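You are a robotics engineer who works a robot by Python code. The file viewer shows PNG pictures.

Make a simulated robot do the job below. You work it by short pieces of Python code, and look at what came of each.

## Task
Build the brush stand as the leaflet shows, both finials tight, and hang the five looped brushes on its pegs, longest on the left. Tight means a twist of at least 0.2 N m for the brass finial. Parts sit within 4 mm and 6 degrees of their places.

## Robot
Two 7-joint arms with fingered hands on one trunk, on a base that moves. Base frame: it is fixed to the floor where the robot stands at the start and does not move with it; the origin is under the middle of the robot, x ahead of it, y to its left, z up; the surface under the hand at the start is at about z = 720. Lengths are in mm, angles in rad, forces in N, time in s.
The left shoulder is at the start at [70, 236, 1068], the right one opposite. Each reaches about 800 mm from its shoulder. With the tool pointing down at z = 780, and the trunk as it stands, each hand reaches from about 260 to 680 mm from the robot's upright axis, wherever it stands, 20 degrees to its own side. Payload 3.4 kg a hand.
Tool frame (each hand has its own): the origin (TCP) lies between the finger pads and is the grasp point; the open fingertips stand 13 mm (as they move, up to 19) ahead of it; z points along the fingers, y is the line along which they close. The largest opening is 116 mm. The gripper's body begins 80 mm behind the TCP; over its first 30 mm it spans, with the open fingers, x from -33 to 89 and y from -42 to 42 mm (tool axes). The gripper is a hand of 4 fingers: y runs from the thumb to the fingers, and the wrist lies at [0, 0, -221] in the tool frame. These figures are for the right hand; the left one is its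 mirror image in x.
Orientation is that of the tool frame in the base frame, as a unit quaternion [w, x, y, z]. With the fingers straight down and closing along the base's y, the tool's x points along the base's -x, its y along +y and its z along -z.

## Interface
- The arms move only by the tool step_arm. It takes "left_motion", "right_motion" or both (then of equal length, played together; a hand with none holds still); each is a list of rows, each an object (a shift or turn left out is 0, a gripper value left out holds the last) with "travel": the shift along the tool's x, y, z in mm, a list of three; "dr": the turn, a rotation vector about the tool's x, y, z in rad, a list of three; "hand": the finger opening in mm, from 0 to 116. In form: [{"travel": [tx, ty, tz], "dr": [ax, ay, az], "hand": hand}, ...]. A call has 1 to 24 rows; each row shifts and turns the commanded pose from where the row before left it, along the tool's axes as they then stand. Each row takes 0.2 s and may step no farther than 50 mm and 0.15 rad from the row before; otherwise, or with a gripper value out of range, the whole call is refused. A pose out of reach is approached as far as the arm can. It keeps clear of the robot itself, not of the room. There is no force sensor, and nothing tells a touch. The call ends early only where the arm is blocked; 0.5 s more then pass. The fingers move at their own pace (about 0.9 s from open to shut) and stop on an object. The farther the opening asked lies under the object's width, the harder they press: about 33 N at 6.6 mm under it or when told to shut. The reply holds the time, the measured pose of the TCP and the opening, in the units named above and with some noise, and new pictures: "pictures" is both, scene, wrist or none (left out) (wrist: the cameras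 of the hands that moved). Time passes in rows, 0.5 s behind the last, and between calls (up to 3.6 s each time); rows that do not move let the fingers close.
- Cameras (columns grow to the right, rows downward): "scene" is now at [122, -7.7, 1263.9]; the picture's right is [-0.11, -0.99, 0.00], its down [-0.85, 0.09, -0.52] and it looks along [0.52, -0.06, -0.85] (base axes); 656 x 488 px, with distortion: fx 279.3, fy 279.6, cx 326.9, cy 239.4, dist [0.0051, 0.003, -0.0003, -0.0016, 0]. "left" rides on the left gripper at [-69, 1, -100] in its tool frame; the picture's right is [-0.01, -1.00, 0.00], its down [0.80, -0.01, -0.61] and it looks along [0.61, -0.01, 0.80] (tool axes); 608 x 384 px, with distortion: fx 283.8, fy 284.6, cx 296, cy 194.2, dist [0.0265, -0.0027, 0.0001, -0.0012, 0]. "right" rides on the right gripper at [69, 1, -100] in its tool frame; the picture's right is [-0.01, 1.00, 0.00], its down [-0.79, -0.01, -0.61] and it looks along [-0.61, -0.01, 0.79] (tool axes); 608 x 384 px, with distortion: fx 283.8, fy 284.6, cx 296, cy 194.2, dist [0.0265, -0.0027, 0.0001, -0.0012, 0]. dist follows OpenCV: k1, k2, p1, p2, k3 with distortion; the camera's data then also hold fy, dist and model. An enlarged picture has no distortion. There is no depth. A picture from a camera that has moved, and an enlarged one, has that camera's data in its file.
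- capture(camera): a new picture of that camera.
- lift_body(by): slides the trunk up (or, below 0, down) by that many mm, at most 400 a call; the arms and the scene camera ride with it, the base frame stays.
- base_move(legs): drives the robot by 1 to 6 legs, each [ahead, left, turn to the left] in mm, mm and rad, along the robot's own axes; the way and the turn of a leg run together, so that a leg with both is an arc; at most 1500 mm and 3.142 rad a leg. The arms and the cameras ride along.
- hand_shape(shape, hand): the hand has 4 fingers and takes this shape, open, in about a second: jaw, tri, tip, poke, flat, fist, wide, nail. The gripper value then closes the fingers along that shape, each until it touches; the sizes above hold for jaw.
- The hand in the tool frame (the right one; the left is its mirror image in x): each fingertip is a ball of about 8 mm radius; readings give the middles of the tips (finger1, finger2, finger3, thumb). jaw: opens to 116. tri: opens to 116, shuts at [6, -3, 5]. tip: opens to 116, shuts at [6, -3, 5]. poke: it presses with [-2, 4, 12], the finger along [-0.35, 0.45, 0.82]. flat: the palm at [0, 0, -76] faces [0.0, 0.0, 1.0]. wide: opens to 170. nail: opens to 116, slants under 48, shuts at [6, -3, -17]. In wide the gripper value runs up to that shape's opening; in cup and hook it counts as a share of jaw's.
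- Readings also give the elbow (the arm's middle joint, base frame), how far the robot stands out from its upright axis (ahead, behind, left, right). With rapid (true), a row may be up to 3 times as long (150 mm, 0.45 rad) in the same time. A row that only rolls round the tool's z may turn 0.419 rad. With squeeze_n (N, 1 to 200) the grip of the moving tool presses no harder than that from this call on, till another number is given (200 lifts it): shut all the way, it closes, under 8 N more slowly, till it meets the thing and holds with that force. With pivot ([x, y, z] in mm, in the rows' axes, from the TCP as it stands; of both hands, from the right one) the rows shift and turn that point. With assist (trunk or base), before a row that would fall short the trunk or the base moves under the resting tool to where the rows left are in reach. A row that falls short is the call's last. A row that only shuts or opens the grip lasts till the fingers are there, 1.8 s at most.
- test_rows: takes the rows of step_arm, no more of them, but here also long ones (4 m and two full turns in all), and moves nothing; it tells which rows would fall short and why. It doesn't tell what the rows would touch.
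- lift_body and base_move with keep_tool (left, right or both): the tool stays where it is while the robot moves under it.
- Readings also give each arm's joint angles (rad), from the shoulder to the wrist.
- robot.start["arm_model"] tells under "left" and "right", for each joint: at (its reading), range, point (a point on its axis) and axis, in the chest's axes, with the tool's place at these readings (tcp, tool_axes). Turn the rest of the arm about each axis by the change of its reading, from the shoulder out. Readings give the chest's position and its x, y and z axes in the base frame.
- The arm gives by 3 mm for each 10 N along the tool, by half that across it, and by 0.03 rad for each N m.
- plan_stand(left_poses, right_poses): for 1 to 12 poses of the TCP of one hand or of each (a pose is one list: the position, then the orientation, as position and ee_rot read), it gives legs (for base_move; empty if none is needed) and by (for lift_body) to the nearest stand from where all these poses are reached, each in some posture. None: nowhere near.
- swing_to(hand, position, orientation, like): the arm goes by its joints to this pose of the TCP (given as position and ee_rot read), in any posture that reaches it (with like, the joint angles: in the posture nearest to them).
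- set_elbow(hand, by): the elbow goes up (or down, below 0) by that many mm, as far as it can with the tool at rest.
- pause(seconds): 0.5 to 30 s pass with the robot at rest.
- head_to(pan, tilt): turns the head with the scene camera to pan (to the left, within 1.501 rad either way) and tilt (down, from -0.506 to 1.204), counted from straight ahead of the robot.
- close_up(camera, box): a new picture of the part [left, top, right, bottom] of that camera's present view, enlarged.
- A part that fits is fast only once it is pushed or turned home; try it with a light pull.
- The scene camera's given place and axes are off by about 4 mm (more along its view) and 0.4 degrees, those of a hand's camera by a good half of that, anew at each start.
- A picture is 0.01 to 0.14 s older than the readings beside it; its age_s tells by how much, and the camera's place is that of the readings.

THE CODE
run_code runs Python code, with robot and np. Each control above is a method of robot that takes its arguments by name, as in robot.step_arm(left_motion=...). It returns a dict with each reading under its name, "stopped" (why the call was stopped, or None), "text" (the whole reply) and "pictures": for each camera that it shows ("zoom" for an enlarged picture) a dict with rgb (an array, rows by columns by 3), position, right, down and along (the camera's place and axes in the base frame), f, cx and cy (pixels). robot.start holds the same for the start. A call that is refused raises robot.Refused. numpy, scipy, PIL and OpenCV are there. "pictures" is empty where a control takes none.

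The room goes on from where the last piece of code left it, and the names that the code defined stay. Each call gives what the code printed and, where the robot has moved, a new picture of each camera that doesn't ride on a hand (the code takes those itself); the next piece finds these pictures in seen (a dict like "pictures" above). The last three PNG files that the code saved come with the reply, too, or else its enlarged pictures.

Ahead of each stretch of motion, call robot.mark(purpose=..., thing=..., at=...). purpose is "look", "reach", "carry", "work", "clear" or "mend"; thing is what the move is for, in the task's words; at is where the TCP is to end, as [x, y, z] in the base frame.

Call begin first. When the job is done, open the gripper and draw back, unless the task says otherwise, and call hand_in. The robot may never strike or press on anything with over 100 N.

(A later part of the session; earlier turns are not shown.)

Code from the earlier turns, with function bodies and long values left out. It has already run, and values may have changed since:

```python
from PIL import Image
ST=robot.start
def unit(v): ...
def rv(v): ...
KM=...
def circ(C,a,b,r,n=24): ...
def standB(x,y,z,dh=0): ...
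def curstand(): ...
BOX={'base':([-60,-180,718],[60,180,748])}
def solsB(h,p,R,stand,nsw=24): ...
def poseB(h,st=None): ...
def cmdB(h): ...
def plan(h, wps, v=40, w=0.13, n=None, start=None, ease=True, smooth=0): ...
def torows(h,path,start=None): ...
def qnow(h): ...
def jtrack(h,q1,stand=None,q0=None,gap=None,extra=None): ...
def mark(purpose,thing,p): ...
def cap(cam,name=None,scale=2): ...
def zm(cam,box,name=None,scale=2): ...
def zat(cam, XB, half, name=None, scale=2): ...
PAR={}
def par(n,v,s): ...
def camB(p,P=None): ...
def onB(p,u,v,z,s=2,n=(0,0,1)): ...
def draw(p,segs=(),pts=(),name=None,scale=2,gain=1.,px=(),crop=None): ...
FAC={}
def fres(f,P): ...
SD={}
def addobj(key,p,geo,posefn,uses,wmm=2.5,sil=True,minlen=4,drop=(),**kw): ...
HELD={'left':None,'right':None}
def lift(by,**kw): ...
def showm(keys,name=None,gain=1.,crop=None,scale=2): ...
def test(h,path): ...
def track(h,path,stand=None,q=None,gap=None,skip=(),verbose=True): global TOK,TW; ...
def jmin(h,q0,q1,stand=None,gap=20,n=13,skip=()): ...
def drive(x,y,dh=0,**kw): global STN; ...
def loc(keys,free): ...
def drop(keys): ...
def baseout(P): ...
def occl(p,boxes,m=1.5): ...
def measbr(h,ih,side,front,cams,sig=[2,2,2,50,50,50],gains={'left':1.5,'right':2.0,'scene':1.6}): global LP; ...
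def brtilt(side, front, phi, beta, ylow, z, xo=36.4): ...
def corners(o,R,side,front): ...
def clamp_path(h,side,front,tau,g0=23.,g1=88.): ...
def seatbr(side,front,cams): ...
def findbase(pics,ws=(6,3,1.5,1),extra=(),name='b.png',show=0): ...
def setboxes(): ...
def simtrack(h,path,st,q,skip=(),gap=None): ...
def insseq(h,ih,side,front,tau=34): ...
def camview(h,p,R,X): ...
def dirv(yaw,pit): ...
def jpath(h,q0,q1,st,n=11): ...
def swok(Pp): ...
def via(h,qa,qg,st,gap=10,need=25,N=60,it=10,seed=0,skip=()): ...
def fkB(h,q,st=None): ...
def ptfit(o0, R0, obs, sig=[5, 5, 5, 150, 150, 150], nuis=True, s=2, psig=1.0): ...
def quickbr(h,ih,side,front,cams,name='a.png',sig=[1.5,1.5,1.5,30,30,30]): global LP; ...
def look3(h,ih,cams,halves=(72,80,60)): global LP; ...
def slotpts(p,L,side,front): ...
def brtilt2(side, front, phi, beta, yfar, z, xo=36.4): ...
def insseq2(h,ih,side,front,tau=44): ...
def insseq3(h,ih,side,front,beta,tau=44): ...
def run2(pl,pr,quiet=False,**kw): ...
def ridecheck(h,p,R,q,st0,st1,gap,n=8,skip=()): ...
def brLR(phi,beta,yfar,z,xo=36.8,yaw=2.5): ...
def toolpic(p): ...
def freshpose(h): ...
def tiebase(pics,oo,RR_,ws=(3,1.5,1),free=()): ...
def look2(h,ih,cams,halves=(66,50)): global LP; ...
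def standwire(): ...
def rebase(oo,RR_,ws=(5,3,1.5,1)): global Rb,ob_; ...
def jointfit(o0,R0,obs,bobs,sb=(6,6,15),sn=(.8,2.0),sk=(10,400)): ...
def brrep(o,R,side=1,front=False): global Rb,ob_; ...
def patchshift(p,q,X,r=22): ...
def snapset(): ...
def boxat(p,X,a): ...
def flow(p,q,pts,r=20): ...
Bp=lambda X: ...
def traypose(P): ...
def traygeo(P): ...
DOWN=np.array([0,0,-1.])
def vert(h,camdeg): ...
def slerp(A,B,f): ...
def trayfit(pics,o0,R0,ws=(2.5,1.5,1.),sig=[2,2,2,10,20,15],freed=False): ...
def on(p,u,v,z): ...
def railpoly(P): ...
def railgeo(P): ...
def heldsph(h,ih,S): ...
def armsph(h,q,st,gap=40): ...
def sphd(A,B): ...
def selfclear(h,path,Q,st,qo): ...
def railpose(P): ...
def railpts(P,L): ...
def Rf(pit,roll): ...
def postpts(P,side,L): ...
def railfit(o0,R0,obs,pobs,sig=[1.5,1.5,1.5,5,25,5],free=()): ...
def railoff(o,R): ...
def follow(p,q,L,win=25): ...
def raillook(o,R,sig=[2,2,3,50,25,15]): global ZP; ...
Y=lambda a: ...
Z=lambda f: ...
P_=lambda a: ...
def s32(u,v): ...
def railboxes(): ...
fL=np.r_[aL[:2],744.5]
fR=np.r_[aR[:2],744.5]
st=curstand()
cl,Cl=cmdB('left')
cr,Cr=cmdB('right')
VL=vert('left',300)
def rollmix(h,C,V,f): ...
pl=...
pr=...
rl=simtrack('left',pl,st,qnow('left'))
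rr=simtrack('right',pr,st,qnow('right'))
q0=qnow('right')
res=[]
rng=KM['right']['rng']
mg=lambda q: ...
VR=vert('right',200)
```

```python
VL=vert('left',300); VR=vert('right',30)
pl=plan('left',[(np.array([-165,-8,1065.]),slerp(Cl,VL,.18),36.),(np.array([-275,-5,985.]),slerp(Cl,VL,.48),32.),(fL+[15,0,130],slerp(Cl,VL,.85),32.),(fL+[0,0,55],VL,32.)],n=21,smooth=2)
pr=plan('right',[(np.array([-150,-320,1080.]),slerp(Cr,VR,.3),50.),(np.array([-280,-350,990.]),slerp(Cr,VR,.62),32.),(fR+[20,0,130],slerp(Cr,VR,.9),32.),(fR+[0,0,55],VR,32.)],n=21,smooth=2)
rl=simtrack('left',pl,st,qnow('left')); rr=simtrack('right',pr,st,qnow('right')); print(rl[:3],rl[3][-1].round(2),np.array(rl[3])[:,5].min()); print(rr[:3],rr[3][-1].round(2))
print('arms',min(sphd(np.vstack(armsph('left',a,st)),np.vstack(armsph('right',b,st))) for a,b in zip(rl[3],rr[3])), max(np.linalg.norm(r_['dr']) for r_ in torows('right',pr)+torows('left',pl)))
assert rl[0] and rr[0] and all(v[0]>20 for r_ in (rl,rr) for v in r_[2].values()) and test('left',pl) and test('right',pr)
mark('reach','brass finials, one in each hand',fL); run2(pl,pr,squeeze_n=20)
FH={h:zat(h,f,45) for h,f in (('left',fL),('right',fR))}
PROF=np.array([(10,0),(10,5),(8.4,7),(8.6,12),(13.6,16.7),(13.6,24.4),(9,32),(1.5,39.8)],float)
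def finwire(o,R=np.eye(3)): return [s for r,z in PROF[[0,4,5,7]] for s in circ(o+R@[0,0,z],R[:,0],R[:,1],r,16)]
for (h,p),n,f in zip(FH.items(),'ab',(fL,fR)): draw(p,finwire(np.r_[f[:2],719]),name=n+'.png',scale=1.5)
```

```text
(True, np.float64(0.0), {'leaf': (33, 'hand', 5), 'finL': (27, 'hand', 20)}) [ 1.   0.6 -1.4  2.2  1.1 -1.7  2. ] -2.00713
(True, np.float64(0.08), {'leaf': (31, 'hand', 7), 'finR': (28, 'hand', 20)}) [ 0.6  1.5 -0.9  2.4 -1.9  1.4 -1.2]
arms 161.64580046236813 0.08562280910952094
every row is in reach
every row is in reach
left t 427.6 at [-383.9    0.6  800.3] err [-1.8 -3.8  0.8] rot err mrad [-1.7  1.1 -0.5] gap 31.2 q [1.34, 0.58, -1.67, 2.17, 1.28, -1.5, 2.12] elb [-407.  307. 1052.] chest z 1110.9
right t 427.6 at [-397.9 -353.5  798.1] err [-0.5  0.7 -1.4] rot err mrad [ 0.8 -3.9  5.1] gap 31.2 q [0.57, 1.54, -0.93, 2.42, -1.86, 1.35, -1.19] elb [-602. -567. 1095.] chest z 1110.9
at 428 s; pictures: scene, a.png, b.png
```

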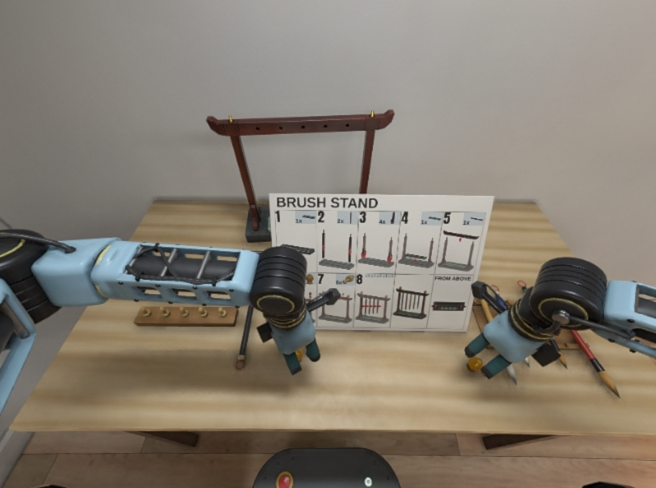

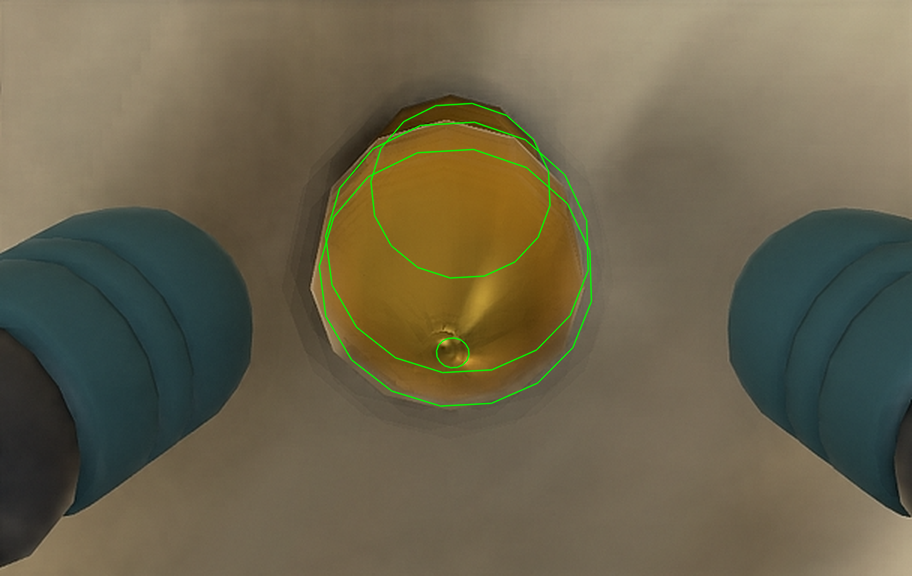

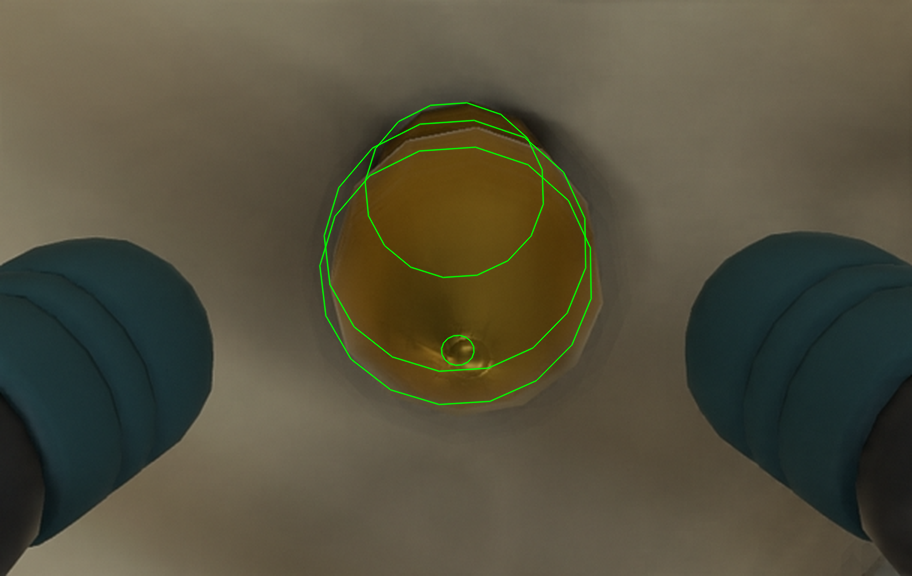

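```python
fL[:2]=onB(FH['left'],446,348,758,s=1.5)[:2]; fR[:2]=onB(FH['right'],467,357,758,s=1.5)[:2]; print(fL,fR)
gl=fL+[1.3,2.8,-1]; gr=fR+[.3,-.4,0]
zs=(42,28,16,7,2,0,0)
run2([[gl+[0,0,z],VL,32.] for z in zs],[[gr+[0,0,z],VR,32.] for z in zs])
print((poseB('left')[0]-fL).round(1),(poseB('right')[0]-fR).round(1))
FH={h:zat(h,f,50) for h,f in (('left',fL),('right',fR))}
for (h,p),n,f in zip(FH.items(),'ab',(fL,fR)): draw(p,finwire(np.r_[f[:2],719]),name=n+'.png',scale=1.5,gain=1.3)
```

```text
[-381.5    4.6  744.5] [-397.9 -355.5  744.5]
left t 429.3 at [-381.     4.8  745.1] err [-0.7 -2.6  1.6] rot err mrad [-1.7  1.1 -0.5] gap 31.2 q [1.24, 0.57, -1.74, 2.08, 1.15, -1.41, 2.08] elb [-413.  304. 1028.] chest z 1110.9
right t 429.3 at [-397.3 -355.3  745.9] err [0.4 0.6 1.4] rot err mrad [ 2.8 -3.5 -3.1] gap 31.2 q [0.48, 1.46, -1.01, 2.32, -2.02, 1.27, -1.19] elb [-599. -561. 1070.] chest z 1110.9
[0.6 0.2 0.6] [0.7 0.2 1.4]
at 429 s; pictures: scene, a.png, b.png
```

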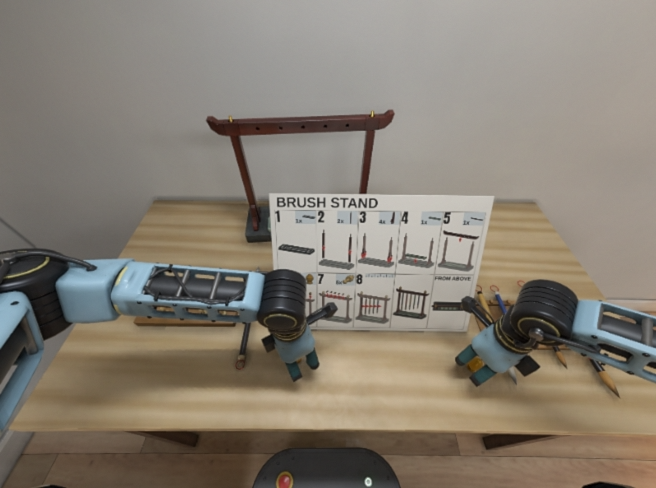

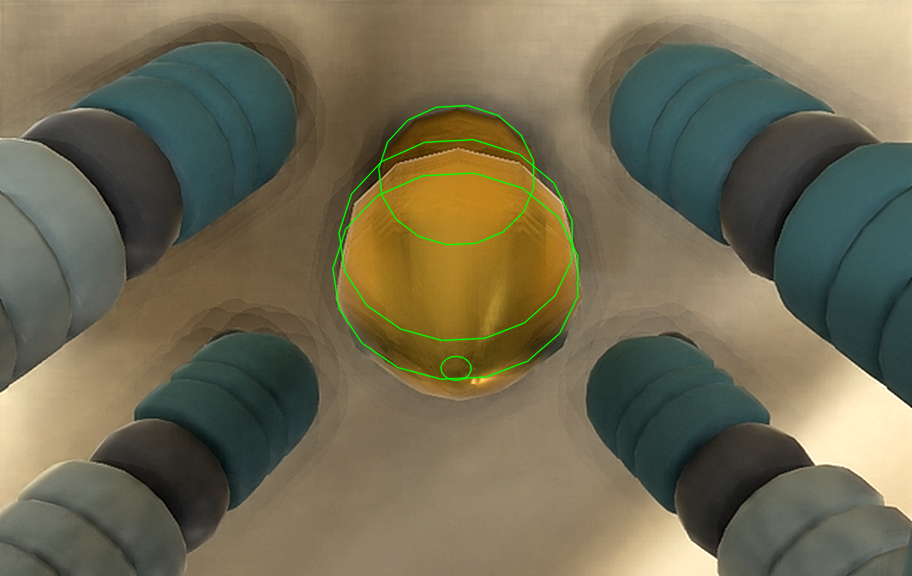

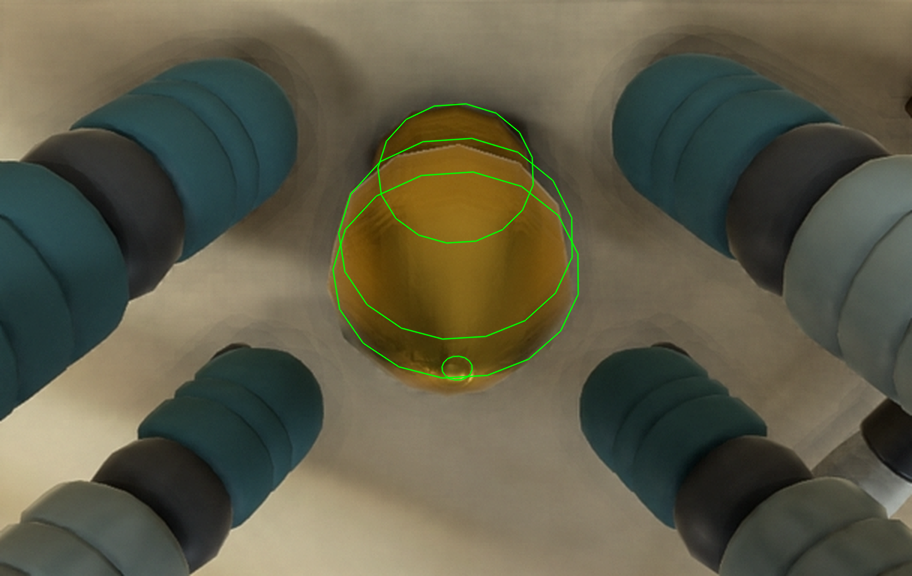

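```python
cl,_=cmdB('left'); cr,_=cmdB('right'); gs=(20.,12.,6.,0.,0.,0.,0.)
run2([[cl+[0,0,1],VL,g] for g in gs],[[cr+[0,0,.5],VR,g] for g in gs],squeeze_n=25)
print(ST['left_fingertips'],ST['right_fingertips'])
IF={}
for h,f in (('left',fL),('right',fR)): t,T=poseB(h); IF[h]=t[2]-719
print(IF)
mark('carry','brass finials',np.r_[PAR['pt'][:2],1082])
run2([[cl+[0,0,z],VL,0.] for z in (5,12,20)],[[cr+[0,0,z],VR,0.] for z in (5,12,20)])
FH={h:zat(h,poseB(h)[0],50) for h in ('left','right')}
Image.fromarray(np.hstack([draw(p,finwire(poseB(h)[0]-[0,0,IF[h]]),scale=1.5,gain=1.3,crop=[130,0,780,576]) for h,p in FH.items()])).save('a.png')
draw(zat('scene',poseB('right')[0],50),finwire(poseB('right')[0]-[0,0,IF['right']]),name='b.png',scale=1.5,gain=1.3)
```

```text
left t 431.8 at [-380.1    5.1  745.9] err [ 0.1 -2.3  1.4] rot err mrad [-1.7  1.1 -0.5] gap 0.0 q [1.24, 0.58, -1.74, 2.08, 1.15, -1.41, 2.08] elb [-413.  302. 1026.] chest z 1110.8
right t 431.8 at [-397.3 -354.7  744.9] err [ 0.3  1.2 -0.1] rot err mrad [ 2.8 -3.5 -3.1] gap 0.0 q [0.48, 1.46, -1.01, 2.32, -2.02, 1.26, -1.18] elb [-599. -561. 1070.] chest z 1110.8
[[-18.3, 5.4, 3.8], [19.5, 3.5, 3.9], [19.0, -4.9, 3.8], [-18.5, -5.0, 2.7]] [[18.8, 5.6, 3.8], [-19.2, 4.4, 3.4], [-19.9, -4.7, 4.3], [19.0, -4.0, 4.3]]
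{'left': np.float64(26.899999999999977), 'right': np.float64(25.899999999999977)}
left t 433.0 at [-382.     5.6  765.9] err [-1.7 -1.8  2.4] rot err mrad [-1.7  1.1 -0.5] gap 0.0 q [1.27, 0.59, -1.71, 2.12, 1.19, -1.45, 2.09] elb [-412.  310. 1036.] chest z 1110.8
right t 433.0 at [-398.1 -355.5  765.6] err [-0.5  0.4  1.1] rot err mrad [ 2.8 -3.5 -3.1] gap 0.0 q [0.51, 1.5, -0.98, 2.36, -1.96, 1.29, -1.18] elb [-602. -565. 1081.] chest z 1110.8
at 433 s; pictures: scene, a.png, b.png
```

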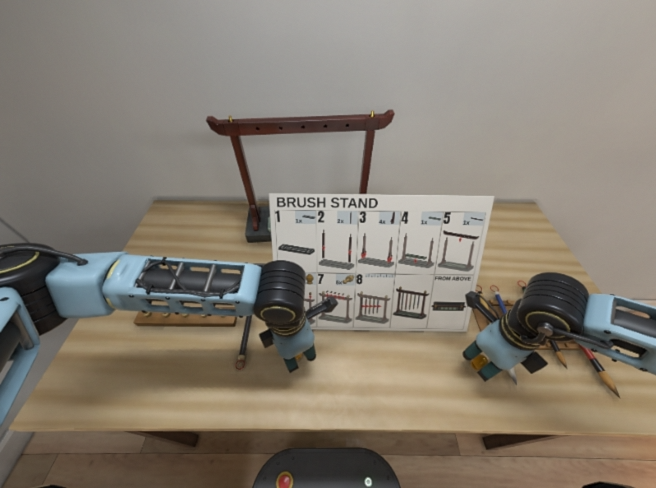

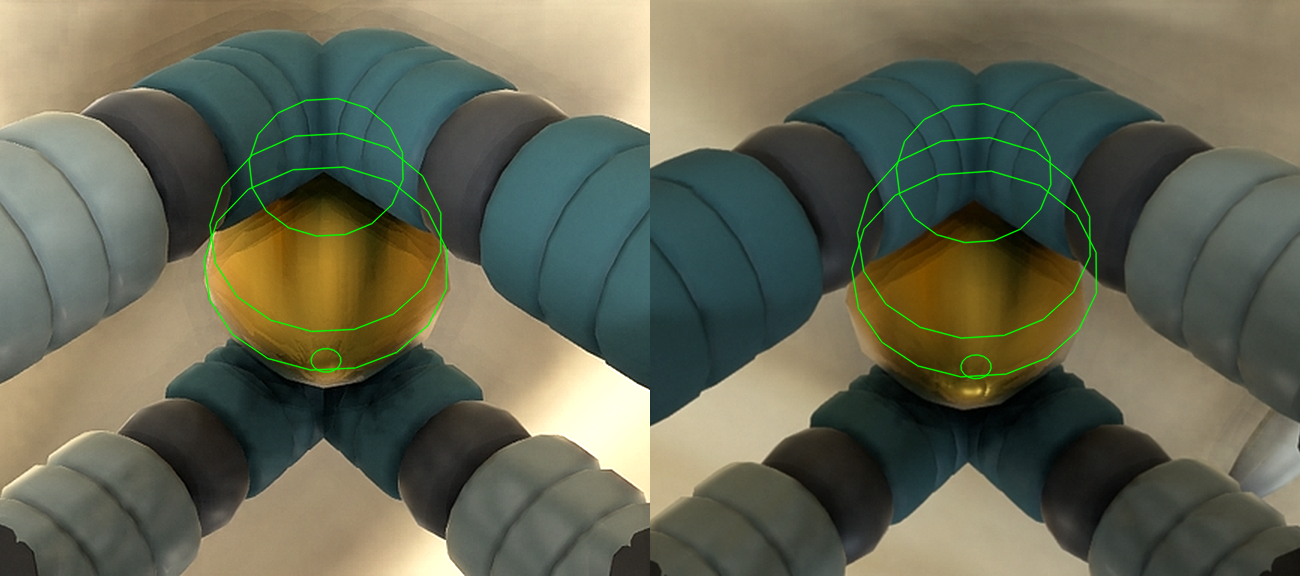

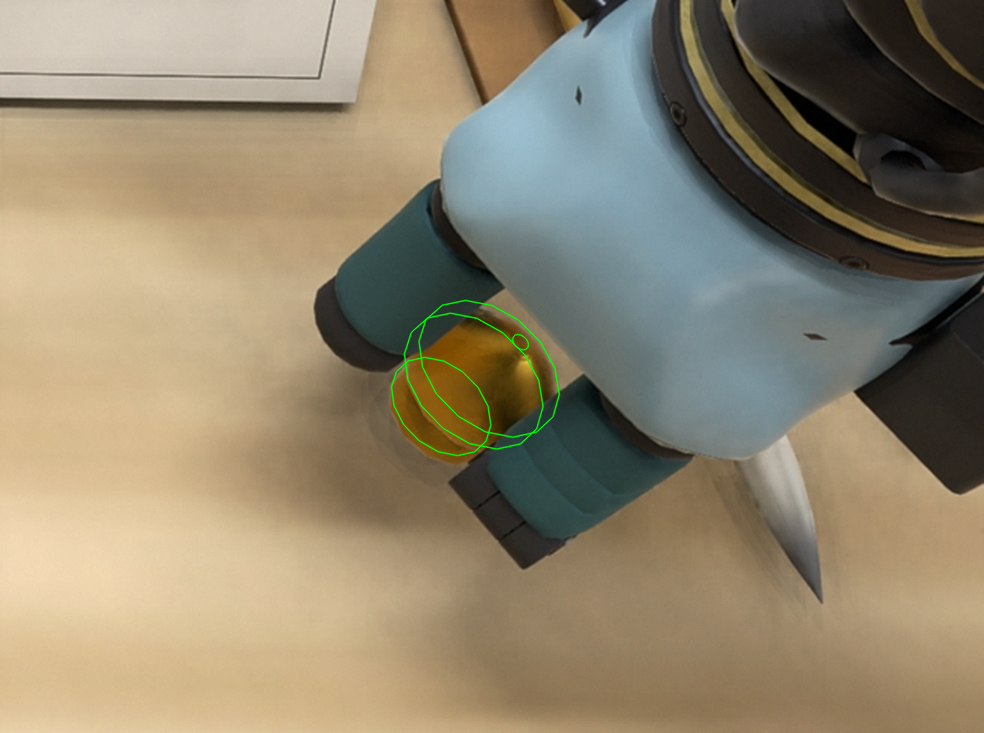

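```python
BXF={'left':[236,100,356,176],'right':[236,100,356,176]}
def finsnap(): return {h:zm(h,[226,125,366,213]) for h in ('left','right')}
F0=finsnap()
Image.fromarray(np.hstack([draw(p,scale=1.2,gain=1.5) for p in F0.values()])).save('a.png')
```

```text
at 433 s; pictures: a.png
```

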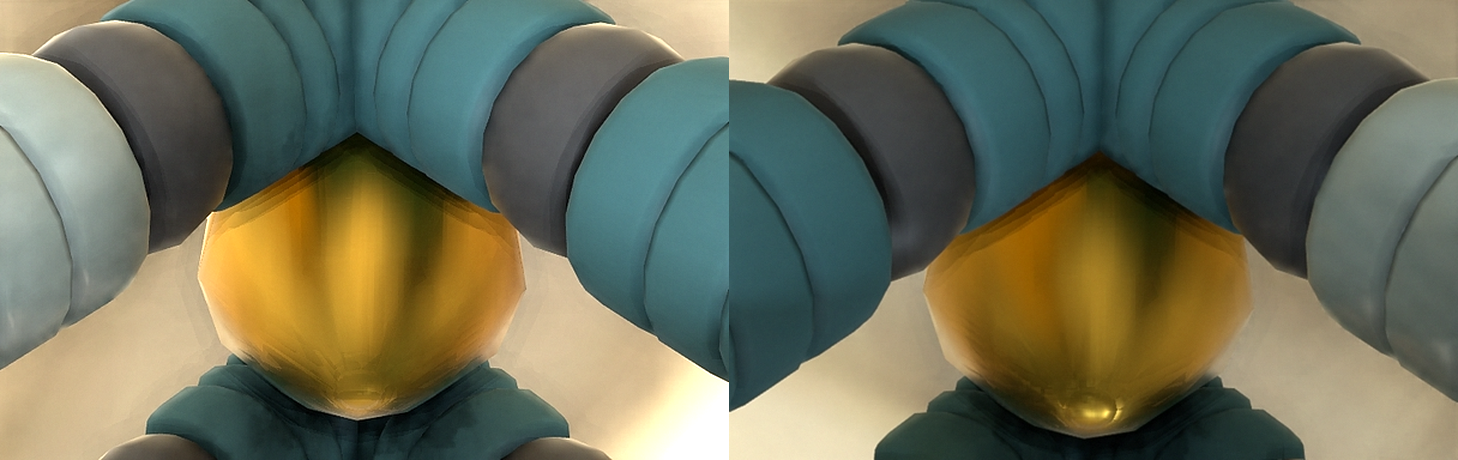

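```python
F1=finsnap()
Image.fromarray(np.hstack([draw(p,scale=1.2,gain=1.5) for p in F1.values()])).save('a.png')
def finedge(p):
    im=p['rgb'].astype(float); m=(im[...,0]>1.35*im[...,2])&(im[...,0]>im[...,1]*1.08); W=im.shape[1]; col=m[:,W//2-25:W//2+25]
    ys=[np.nonzero(c)[0].max() for c in col.T if c.any()]; return np.mean(ys).round(1),len(ys)
for h in F0: print(h,finedge(F0[h]),finedge(F1[h]),F0[h]['f'])
```

```text
left (np.float64(346.5), 50) (np.float64(346.6), 50) 1234.6
right (np.float64(361.8), 50) (np.float64(361.7), 50) 1234.6
at 433 s; pictures: a.png
```

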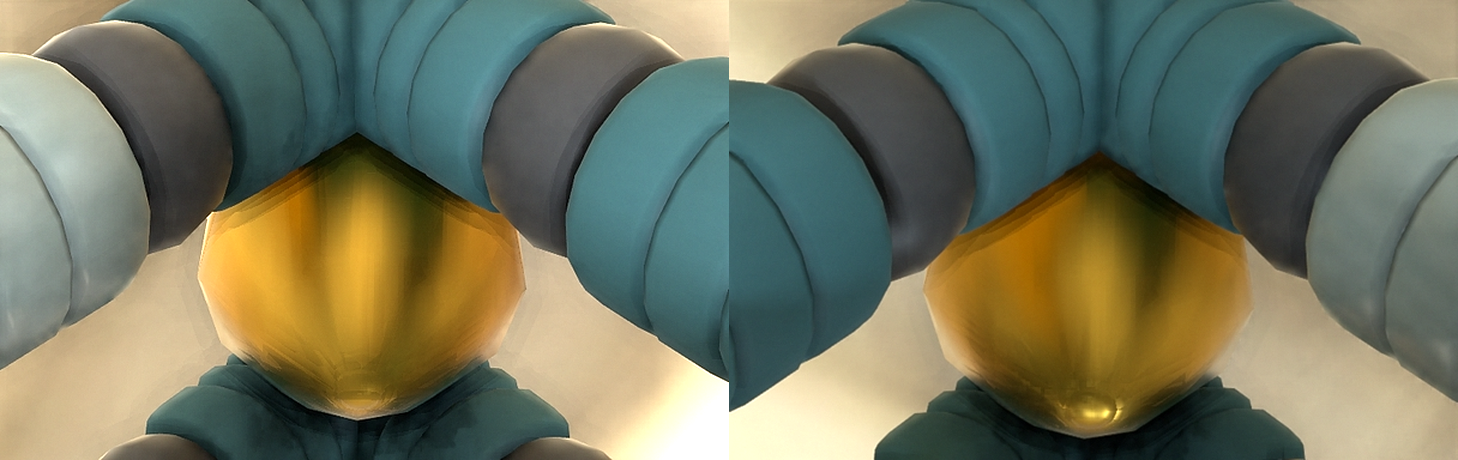

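```python
FINS=np.array([[0,0,5,14],[0,0,17,10.5]],float); HELD['left']=FINS.copy(); HELD['right']=FINS.copy(); del BOX['finL'],BOX['finR']
pl=plan('left',[(np.array([-372,50,875.]),VL,0.)],v=25); pr=plan('right',[(np.array([-365,-335,875.]),VR,0.)],v=25)
ql=track('left',pl); a=TOK and TW>15; qr=track('right',pr); assert a and TOK and TW>15
run2(pl,pr); lift(240)
F1=finsnap(); print([finedge(F1[h]) for h in F1])
st0=curstand(); stS=standB(-520,-3,st0[0][2])
for h in ('left','right'): print(ridecheck(h,*poseB(h),qnow(h),st0,stS,0))
print(ST['text'][-400:])
```

```text
track 6 rows; ik fails [] end q [1.46, 0.78, -1.52, 2.26, 1.49, -1.6, 2.0] {'leaf': (52, 'hand', 0), 'table': (29, 'held', 0)}
  track 6 rows; ik fails [] end q [0.76, 1.37, -0.78, 2.35, -1.68, 1.67, -1.17] {'leaf': (58, 'hand', 0), 'table': (30, 'held', 0)}
left t 434.7 at [-373.3   48.5  876.8] err [-1.3 -1.5  1.8] rot err mrad [-2.8 -0.6 -0.5] gap 0.0 q [1.45, 0.77, -1.52, 2.28, 1.49, -1.6, 2.01] elb [-427.  354. 1088.] chest z 1114.2
right t 434.7 at [-365.6 -335.7  875.4] err [-0.6 -0.7  0.4] rot err mrad [ 0.4 -2.  -3.1] gap 0.0 q [0.78, 1.39, -0.81, 2.37, -1.68, 1.64, -1.17] elb [-570. -561. 1077.] chest z 1114.2
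left t 438.4 at [-372.7   48.  1114.7] err [0. 0. 0.] rot err mrad [0. 0. 0.] gap 0.0 q [1.46, 0.78, -1.52, 2.28, 1.49, -1.6, 2.01] elb [-428.  351. 1329.] chest z 1352.4
right t 438.4 at [-364.4 -335.9 1114.1] err [0. 0. 0.] rot err mrad [0. 0. 0.] gap 0.0 q [0.78, 1.4, -0.81, 2.37, -1.68, 1.64, -1.17] elb [-575. -560. 1317.] chest z 1352.4
[(np.float64(346.3), 50), (np.float64(359.5), 50)]
{}
{}
4.3]]
right_joint angles: [0.784, 1.395, -0.812, 2.365, -1.676, 1.642, -1.166]
right_elbow: [202.3, -643.1, 1317.4]
trunk travel left (down, up): [-859.0, 81.0]
robot x, y, heading: [9.5, -162.3, 0.133]
stands out: [431.0, 263.0, 468.0, 572.0]
chest position: [9.3, -162.7, 1352.4]
chest axes: [[0.9911, 0.1328, -0.0024], [-0.1328, 0.9911, 0.0007], [0.0025, -0.0003, 1.0]]
head pan, tilt: [0.0, 0.85]
at 438 s; pictures: scene, 1136_zoom.png, 1137_zoom.png
```

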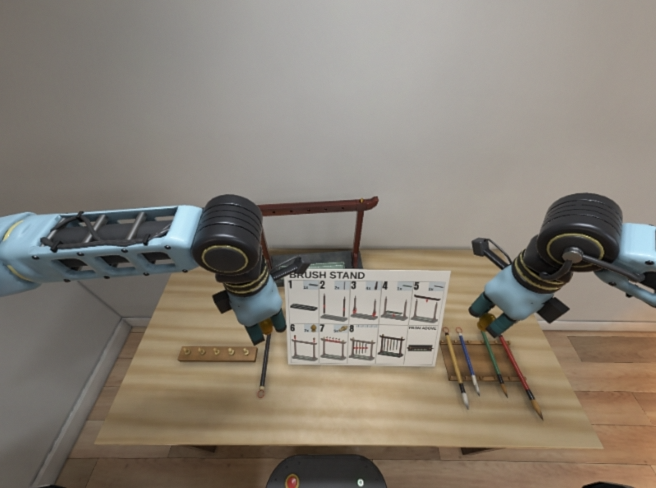

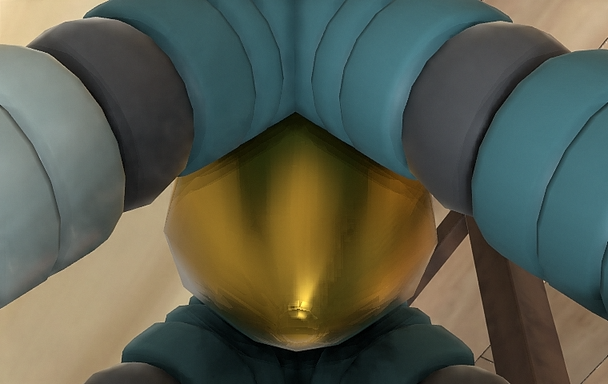

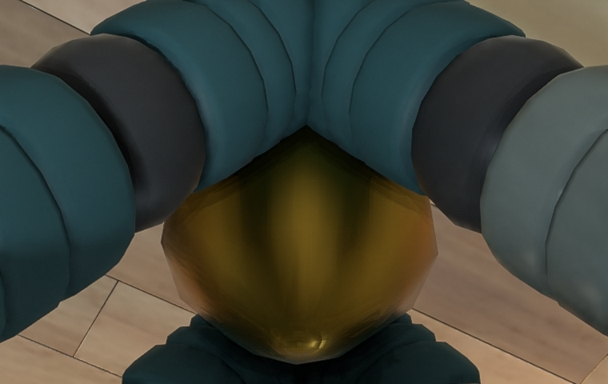

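```python
drive(-520,-3)
F1=finsnap(); print([finedge(F1[h]) for h in F1])
TL=np.r_[PAR['pt'][:2],1053.8]; TR=np.r_[PAR['pt'][2:4],1053.8]
ZP=[zat('scene',x,50) for x in (TL,TR)]
Image.fromarray(np.hstack([draw(p,standwire(),scale=2,gain=1.6,crop=[300,150,1000,850]) for p in ZP])).save('a.png')
Image.fromarray(np.hstack([draw(cap(h),standwire(),scale=1.2,gain=1.2) for h in ('left','right')])).save('b.png')
```

```text
stand [-522.    -3.5 1351.1] [0.8 1.4 0.8]
left t 440.9 at [-187.4  101.5 1116.4] err [0. 0. 0.] rot err mrad [0. 0. 0.] gap 0.0 q [1.46, 0.78, -1.52, 2.28, 1.49, -1.6, 2.01] elb [-242.  406. 1332.] chest z 1351.1
right t 440.9 at [-181.1 -281.9 1116.3] err [0. 0. 0.] rot err mrad [0. 0. 0.] gap 0.0 q [0.78, 1.4, -0.81, 2.37, -1.67, 1.64, -1.17] elb [-390. -504. 1318.] chest z 1351.1
[(np.float64(345.4), 50), (np.float64(358.6), 50)]
at 441 s; pictures: scene, a.png, b.png
```

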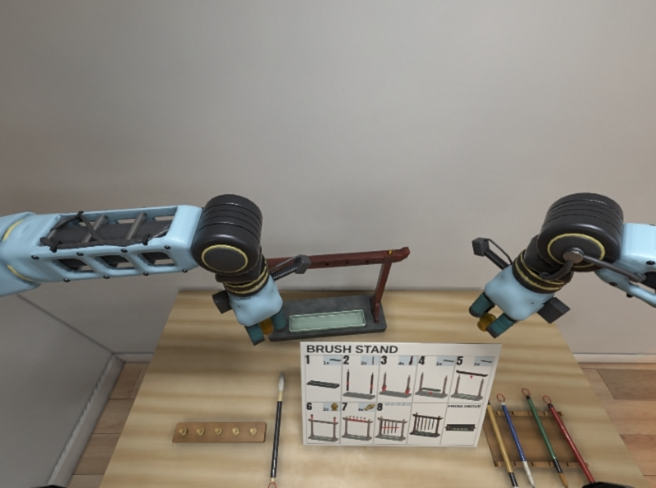

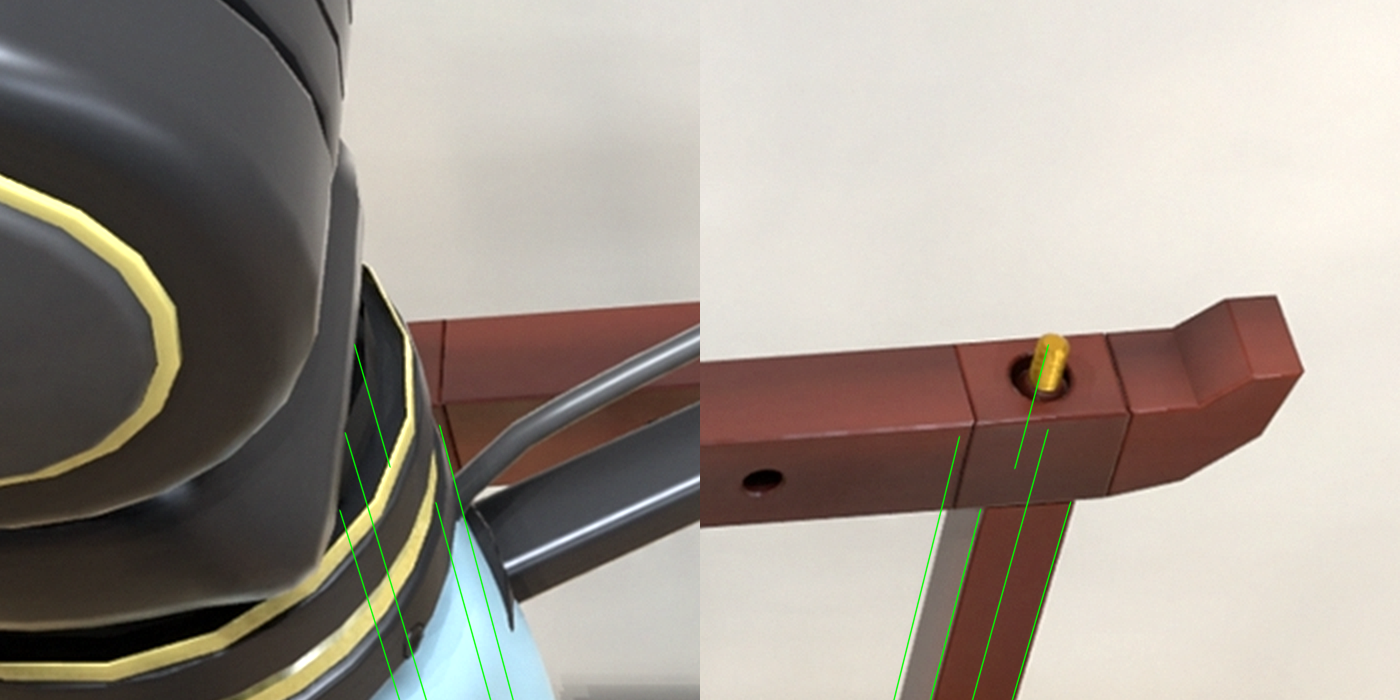

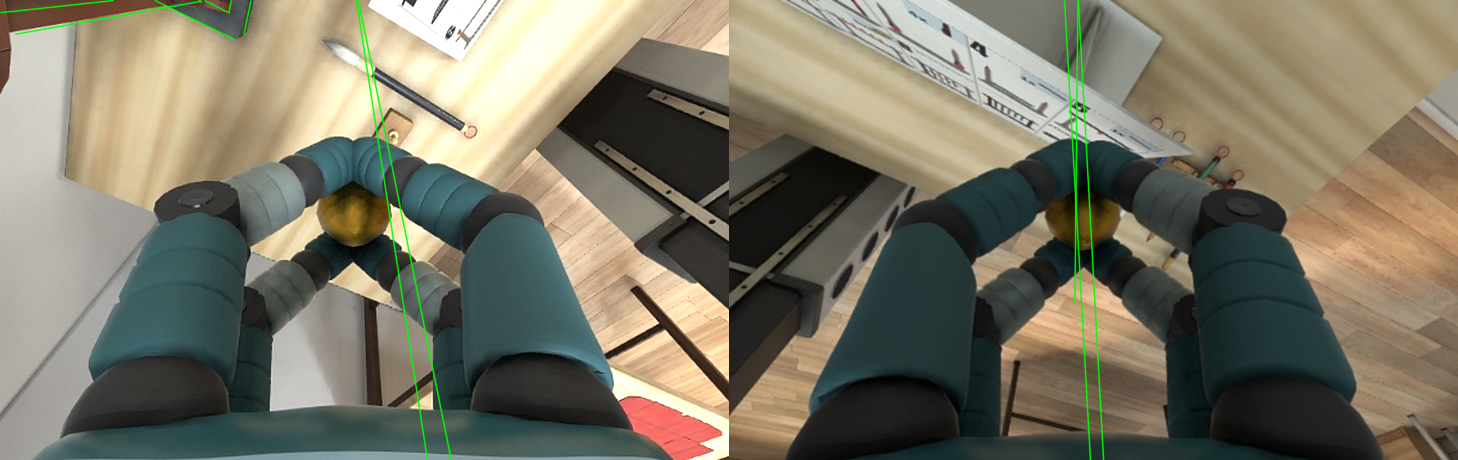

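```python
AZ0={'left':18.,'right':320.}; st=curstand(); P2={}
for h,T_ in (('left',TL),('right',TR)):
    V=vert(h,AZ0[h]); a=np.radians(AZ0[h]); tgt=T_+[-27*np.cos(a),-27*np.sin(a),12+IF[h]]; P2[h]=plan(h,[(tgt+[-25,0,12],slerp(cmdB(h)[1],V,.85),0.),(tgt,V,0.)],n=13,smooth=1)
    r=simtrack(h,P2[h]+[[T_+[0,0,IF[h]],V,0.]],st,qnow(h)); print(h,r[:3],r[3][-1].round(2).tolist(),max(np.linalg.norm(r_['dr']) for r_ in torows(h,P2[h])),test(h,P2[h]))
```

```text
every row is in reach
left (True, np.float64(0.12), {'wall': (29, 'hand', 13), 'postL': (-1, 'held', 13), 'rail4': (11, 'held', 13), 'rail5': (19, 'held', 13)}) [1.41, 0.61, -1.51, 1.52, 1.45, -1.54, 2.79] 0.11401215371005617 True
every row is in reach
right (True, np.float64(0.12), {'wall': (14, 'hand', 13), 'postR': (-2, 'held', 13), 'rail0': (18, 'hand', 13), 'rail1': (10, 'held', 13)}) [1.09, 0.44, -0.99, 1.36, -2.09, 1.8, -0.14] 0.10097359500873364 True
at 441 s; pictures: scene
```

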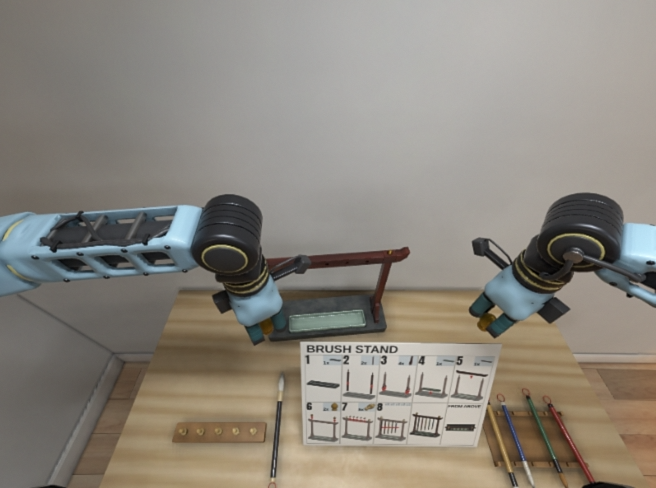

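```python
run2(P2['left'],P2['right'])
HP={h:zat(h,T_-[0,0,6],45) for h,T_ in (('left',TL),('right',TR))}
def thrwire(T_): return circ(T_-[0,0,1.2],np.array([1.,0,0]),np.array([0,1.,0]),3,12)+circ(T_-[0,0,12.1],np.array([1.,0,0]),np.array([0,1.,0]),6.5,16)
for (h,p),n,T_ in zip(HP.items(),'ab',(TL,TR)): draw(p,thrwire(T_),name=n+'.png',scale=2,gain=1.4)
ZP=[zat('scene',x+[-15,0,15],50) for x in (TL,TR)]
Image.fromarray(np.hstack([draw(p,thrwire(T_)+finwire(poseB(h)[0]-[0,0,IF[h]]),scale=2,gain=1.5,crop=[300,150,1000,850]) for p,T_,h in zip(ZP,(TL,TR),('left','right'))])).save('c.png')
```

```text
left t 444.7 at [ -29.9  140.6 1090.3] err [ 3.6  2.6 -2.4] rot err mrad [-4.  -0.4 -7.8] gap 0.0 q [1.41, 0.66, -1.49, 1.67, 1.44, -1.56, 2.88] elb [-224.  379. 1315.] chest z 1354.6
right t 444.7 at [   1.  -134.9 1091.1] err [ 0.8  0.6 -0.6] rot err mrad [-6.1 -3.9  1.2] gap 0.0 q [1.18, 0.51, -1.16, 1.49, -1.93, 1.75, 0.01] elb [-220. -348. 1270.] chest z 1354.6
at 445 s; pictures: scene, a.png, b.png, c.png
```

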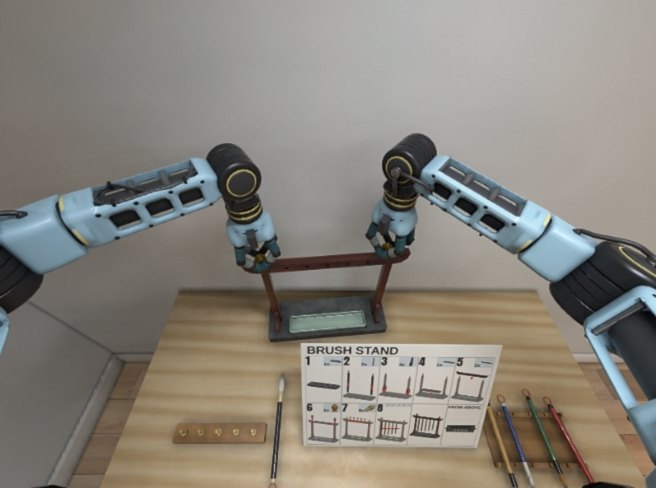

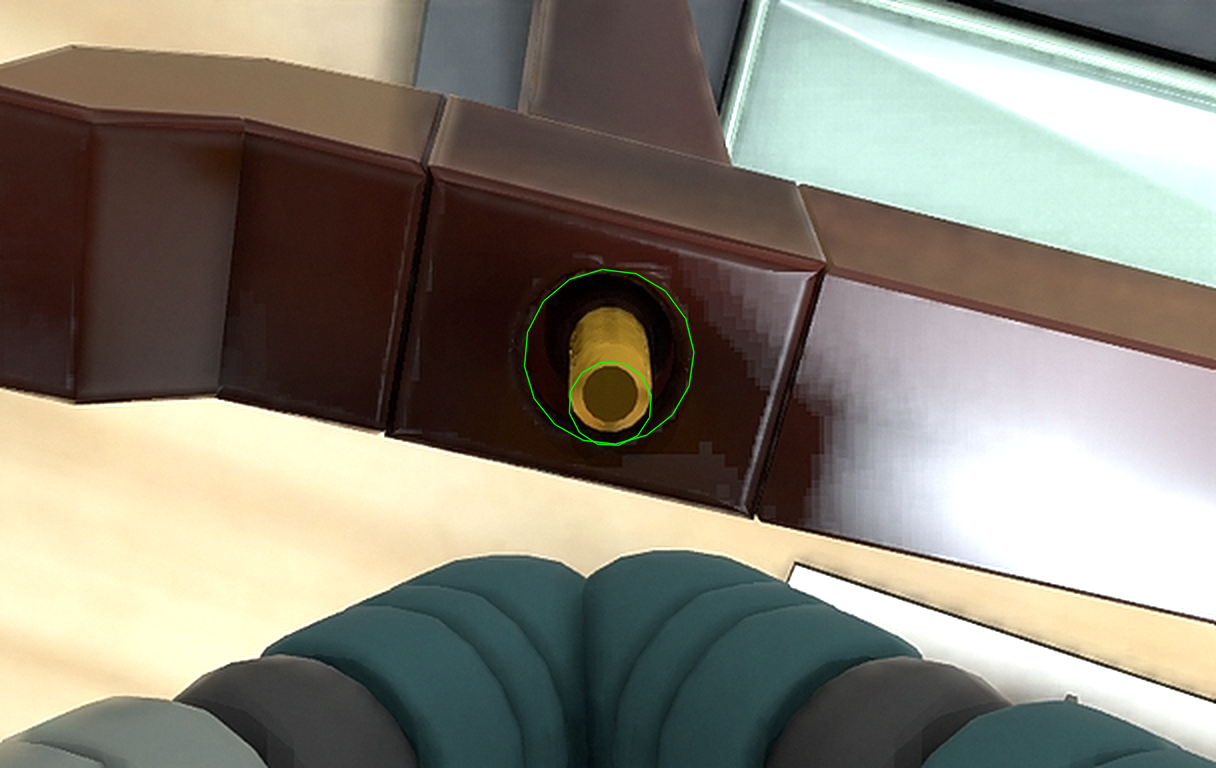

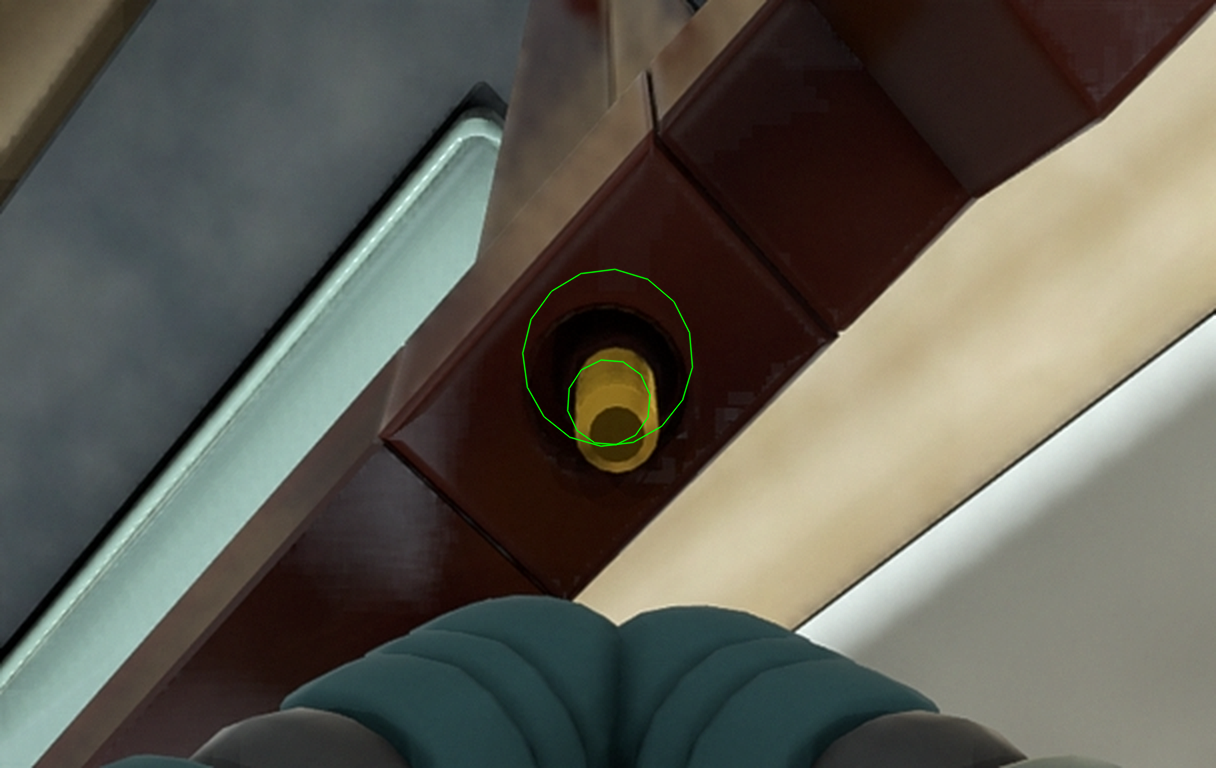

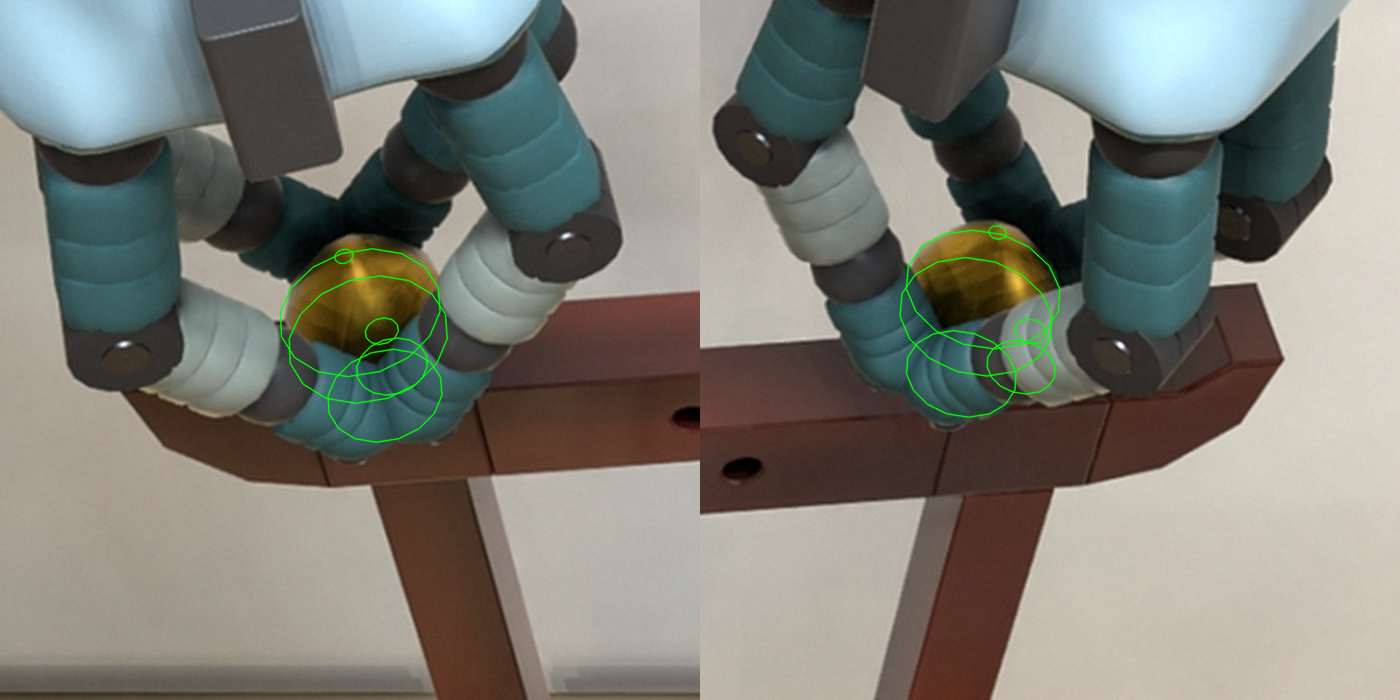

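```python
def seatedrail():
    v=PAR['pt']; a=unit(np.r_[v[2:4]-v[:2],0]); return np.r_[(v[:2]+v[2:4])/2,1014.2+13.7],np.stack([a,[0,0,1],np.cross(a,[0,0,1])],1)
def railgeo2(P):
    E=railgeo(P); h,t=P['rld'][:2]; up,fr=np.array([0,1.,0]),np.array([0,0,1.])
    for a in (-165.6,-135.4,135.4,165.6):
        E+=[(np.array([a,h,-t]),np.array([a,h,t]),up,up)]
    return E
def handmask(p,h,m=3.):
    t,T=poseB(h); tips=np.array(ST[h+'_fingertips']); S=[]
    for x,y,z in tips:
        s=np.sign(y); g=abs(y); K=np.array([(x,y,z,9),(x,s*(g*.9+17),-12,10),(x,s*(g*.55+38),-36,13),(x,s*(g*.2+27),-80,13)])
        for a,b in zip(K,K[1:]): S+=[a+(b-a)*f for f in np.linspace(0,1,5)]
    if HELD[h] is not None: S+=list(HELD[h])
    S=np.array(S); Cw=t+S[:,:3]@T.T; c0=camB(p)[0]
    def f(c,X):
        d=unit(X-c0); w=Cw-c0; s=w@d; return bool(((np.linalg.norm(w-s[:,None]*d,axis=1)<S[:,3]+m)&(s<np.linalg.norm(X-c0))).any())
    return f
def railxy(p,h,ws=(3,1.5,.8),name=None,o0=None):
    o,R=seatedrail(); o=o if o0 is None else o0; t=poseB(h)[0]; a0=(t-o)@R[:,0]; piv=o+R[:,0]*a0; par('k',np.zeros(6),[3,3,.8,2,4,6]); hm=handmask(p,h)
    def pf(P):
        v=P['k']; Q=rv(v[3:]/1000); return piv+v[:3]+Q@(o-piv),Q@R
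    for w in ws: n=addobj('rx',p,railgeo,pf,['k'],w,thr=3,mask=hm,step=6); loc(['rx'],['k'])
    im=showm(['rx'],name,1.4,scale=1.2); r=np.abs(fres(FAC['rx'],PAR)*FAC['rx']['sig']); drop(['rx']); print('  ',h,'n',n,'res',np.median(r).round(2),'k',PAR['k'],SD['k'][:3]); return PAR['k'][:3].copy(),im
TH={'left':onB(HP['left'],611,392,1053.8),'right':onB(HP['right'],616,430,1053.8)}; TH0={}; ims=[]
for h in TH:
    d,im=railxy(zat(h,TH[h]-[0,0,15],90),h); TH0[h]=TH[h]-[d[0],d[1],0]; ims.append(im); print(h,TH[h],TH0[h])
Image.fromarray(np.hstack(ims)).save('a.png'); print(TL,TR)
```

```text
   left n 67 res 0.33 k [-0.1  2.1 -0.4 -0.3 -1.  -5.1] [0.2 0.2 0.6]
left [  -6.7  146.7 1053.8] [  -6.7  144.6 1053.8]
   right n 45 res 0.16 k [-1.   0.2  0.5 -0.2 -2.1 -7.6] [0.1 0.1 0.6]
right [  19.3 -152.2 1053.8] [  20.2 -152.5 1053.8]
[  -7.9  146.4 1053.8] [  20.8 -152.8 1053.8]
at 445 s; pictures: a.png
```

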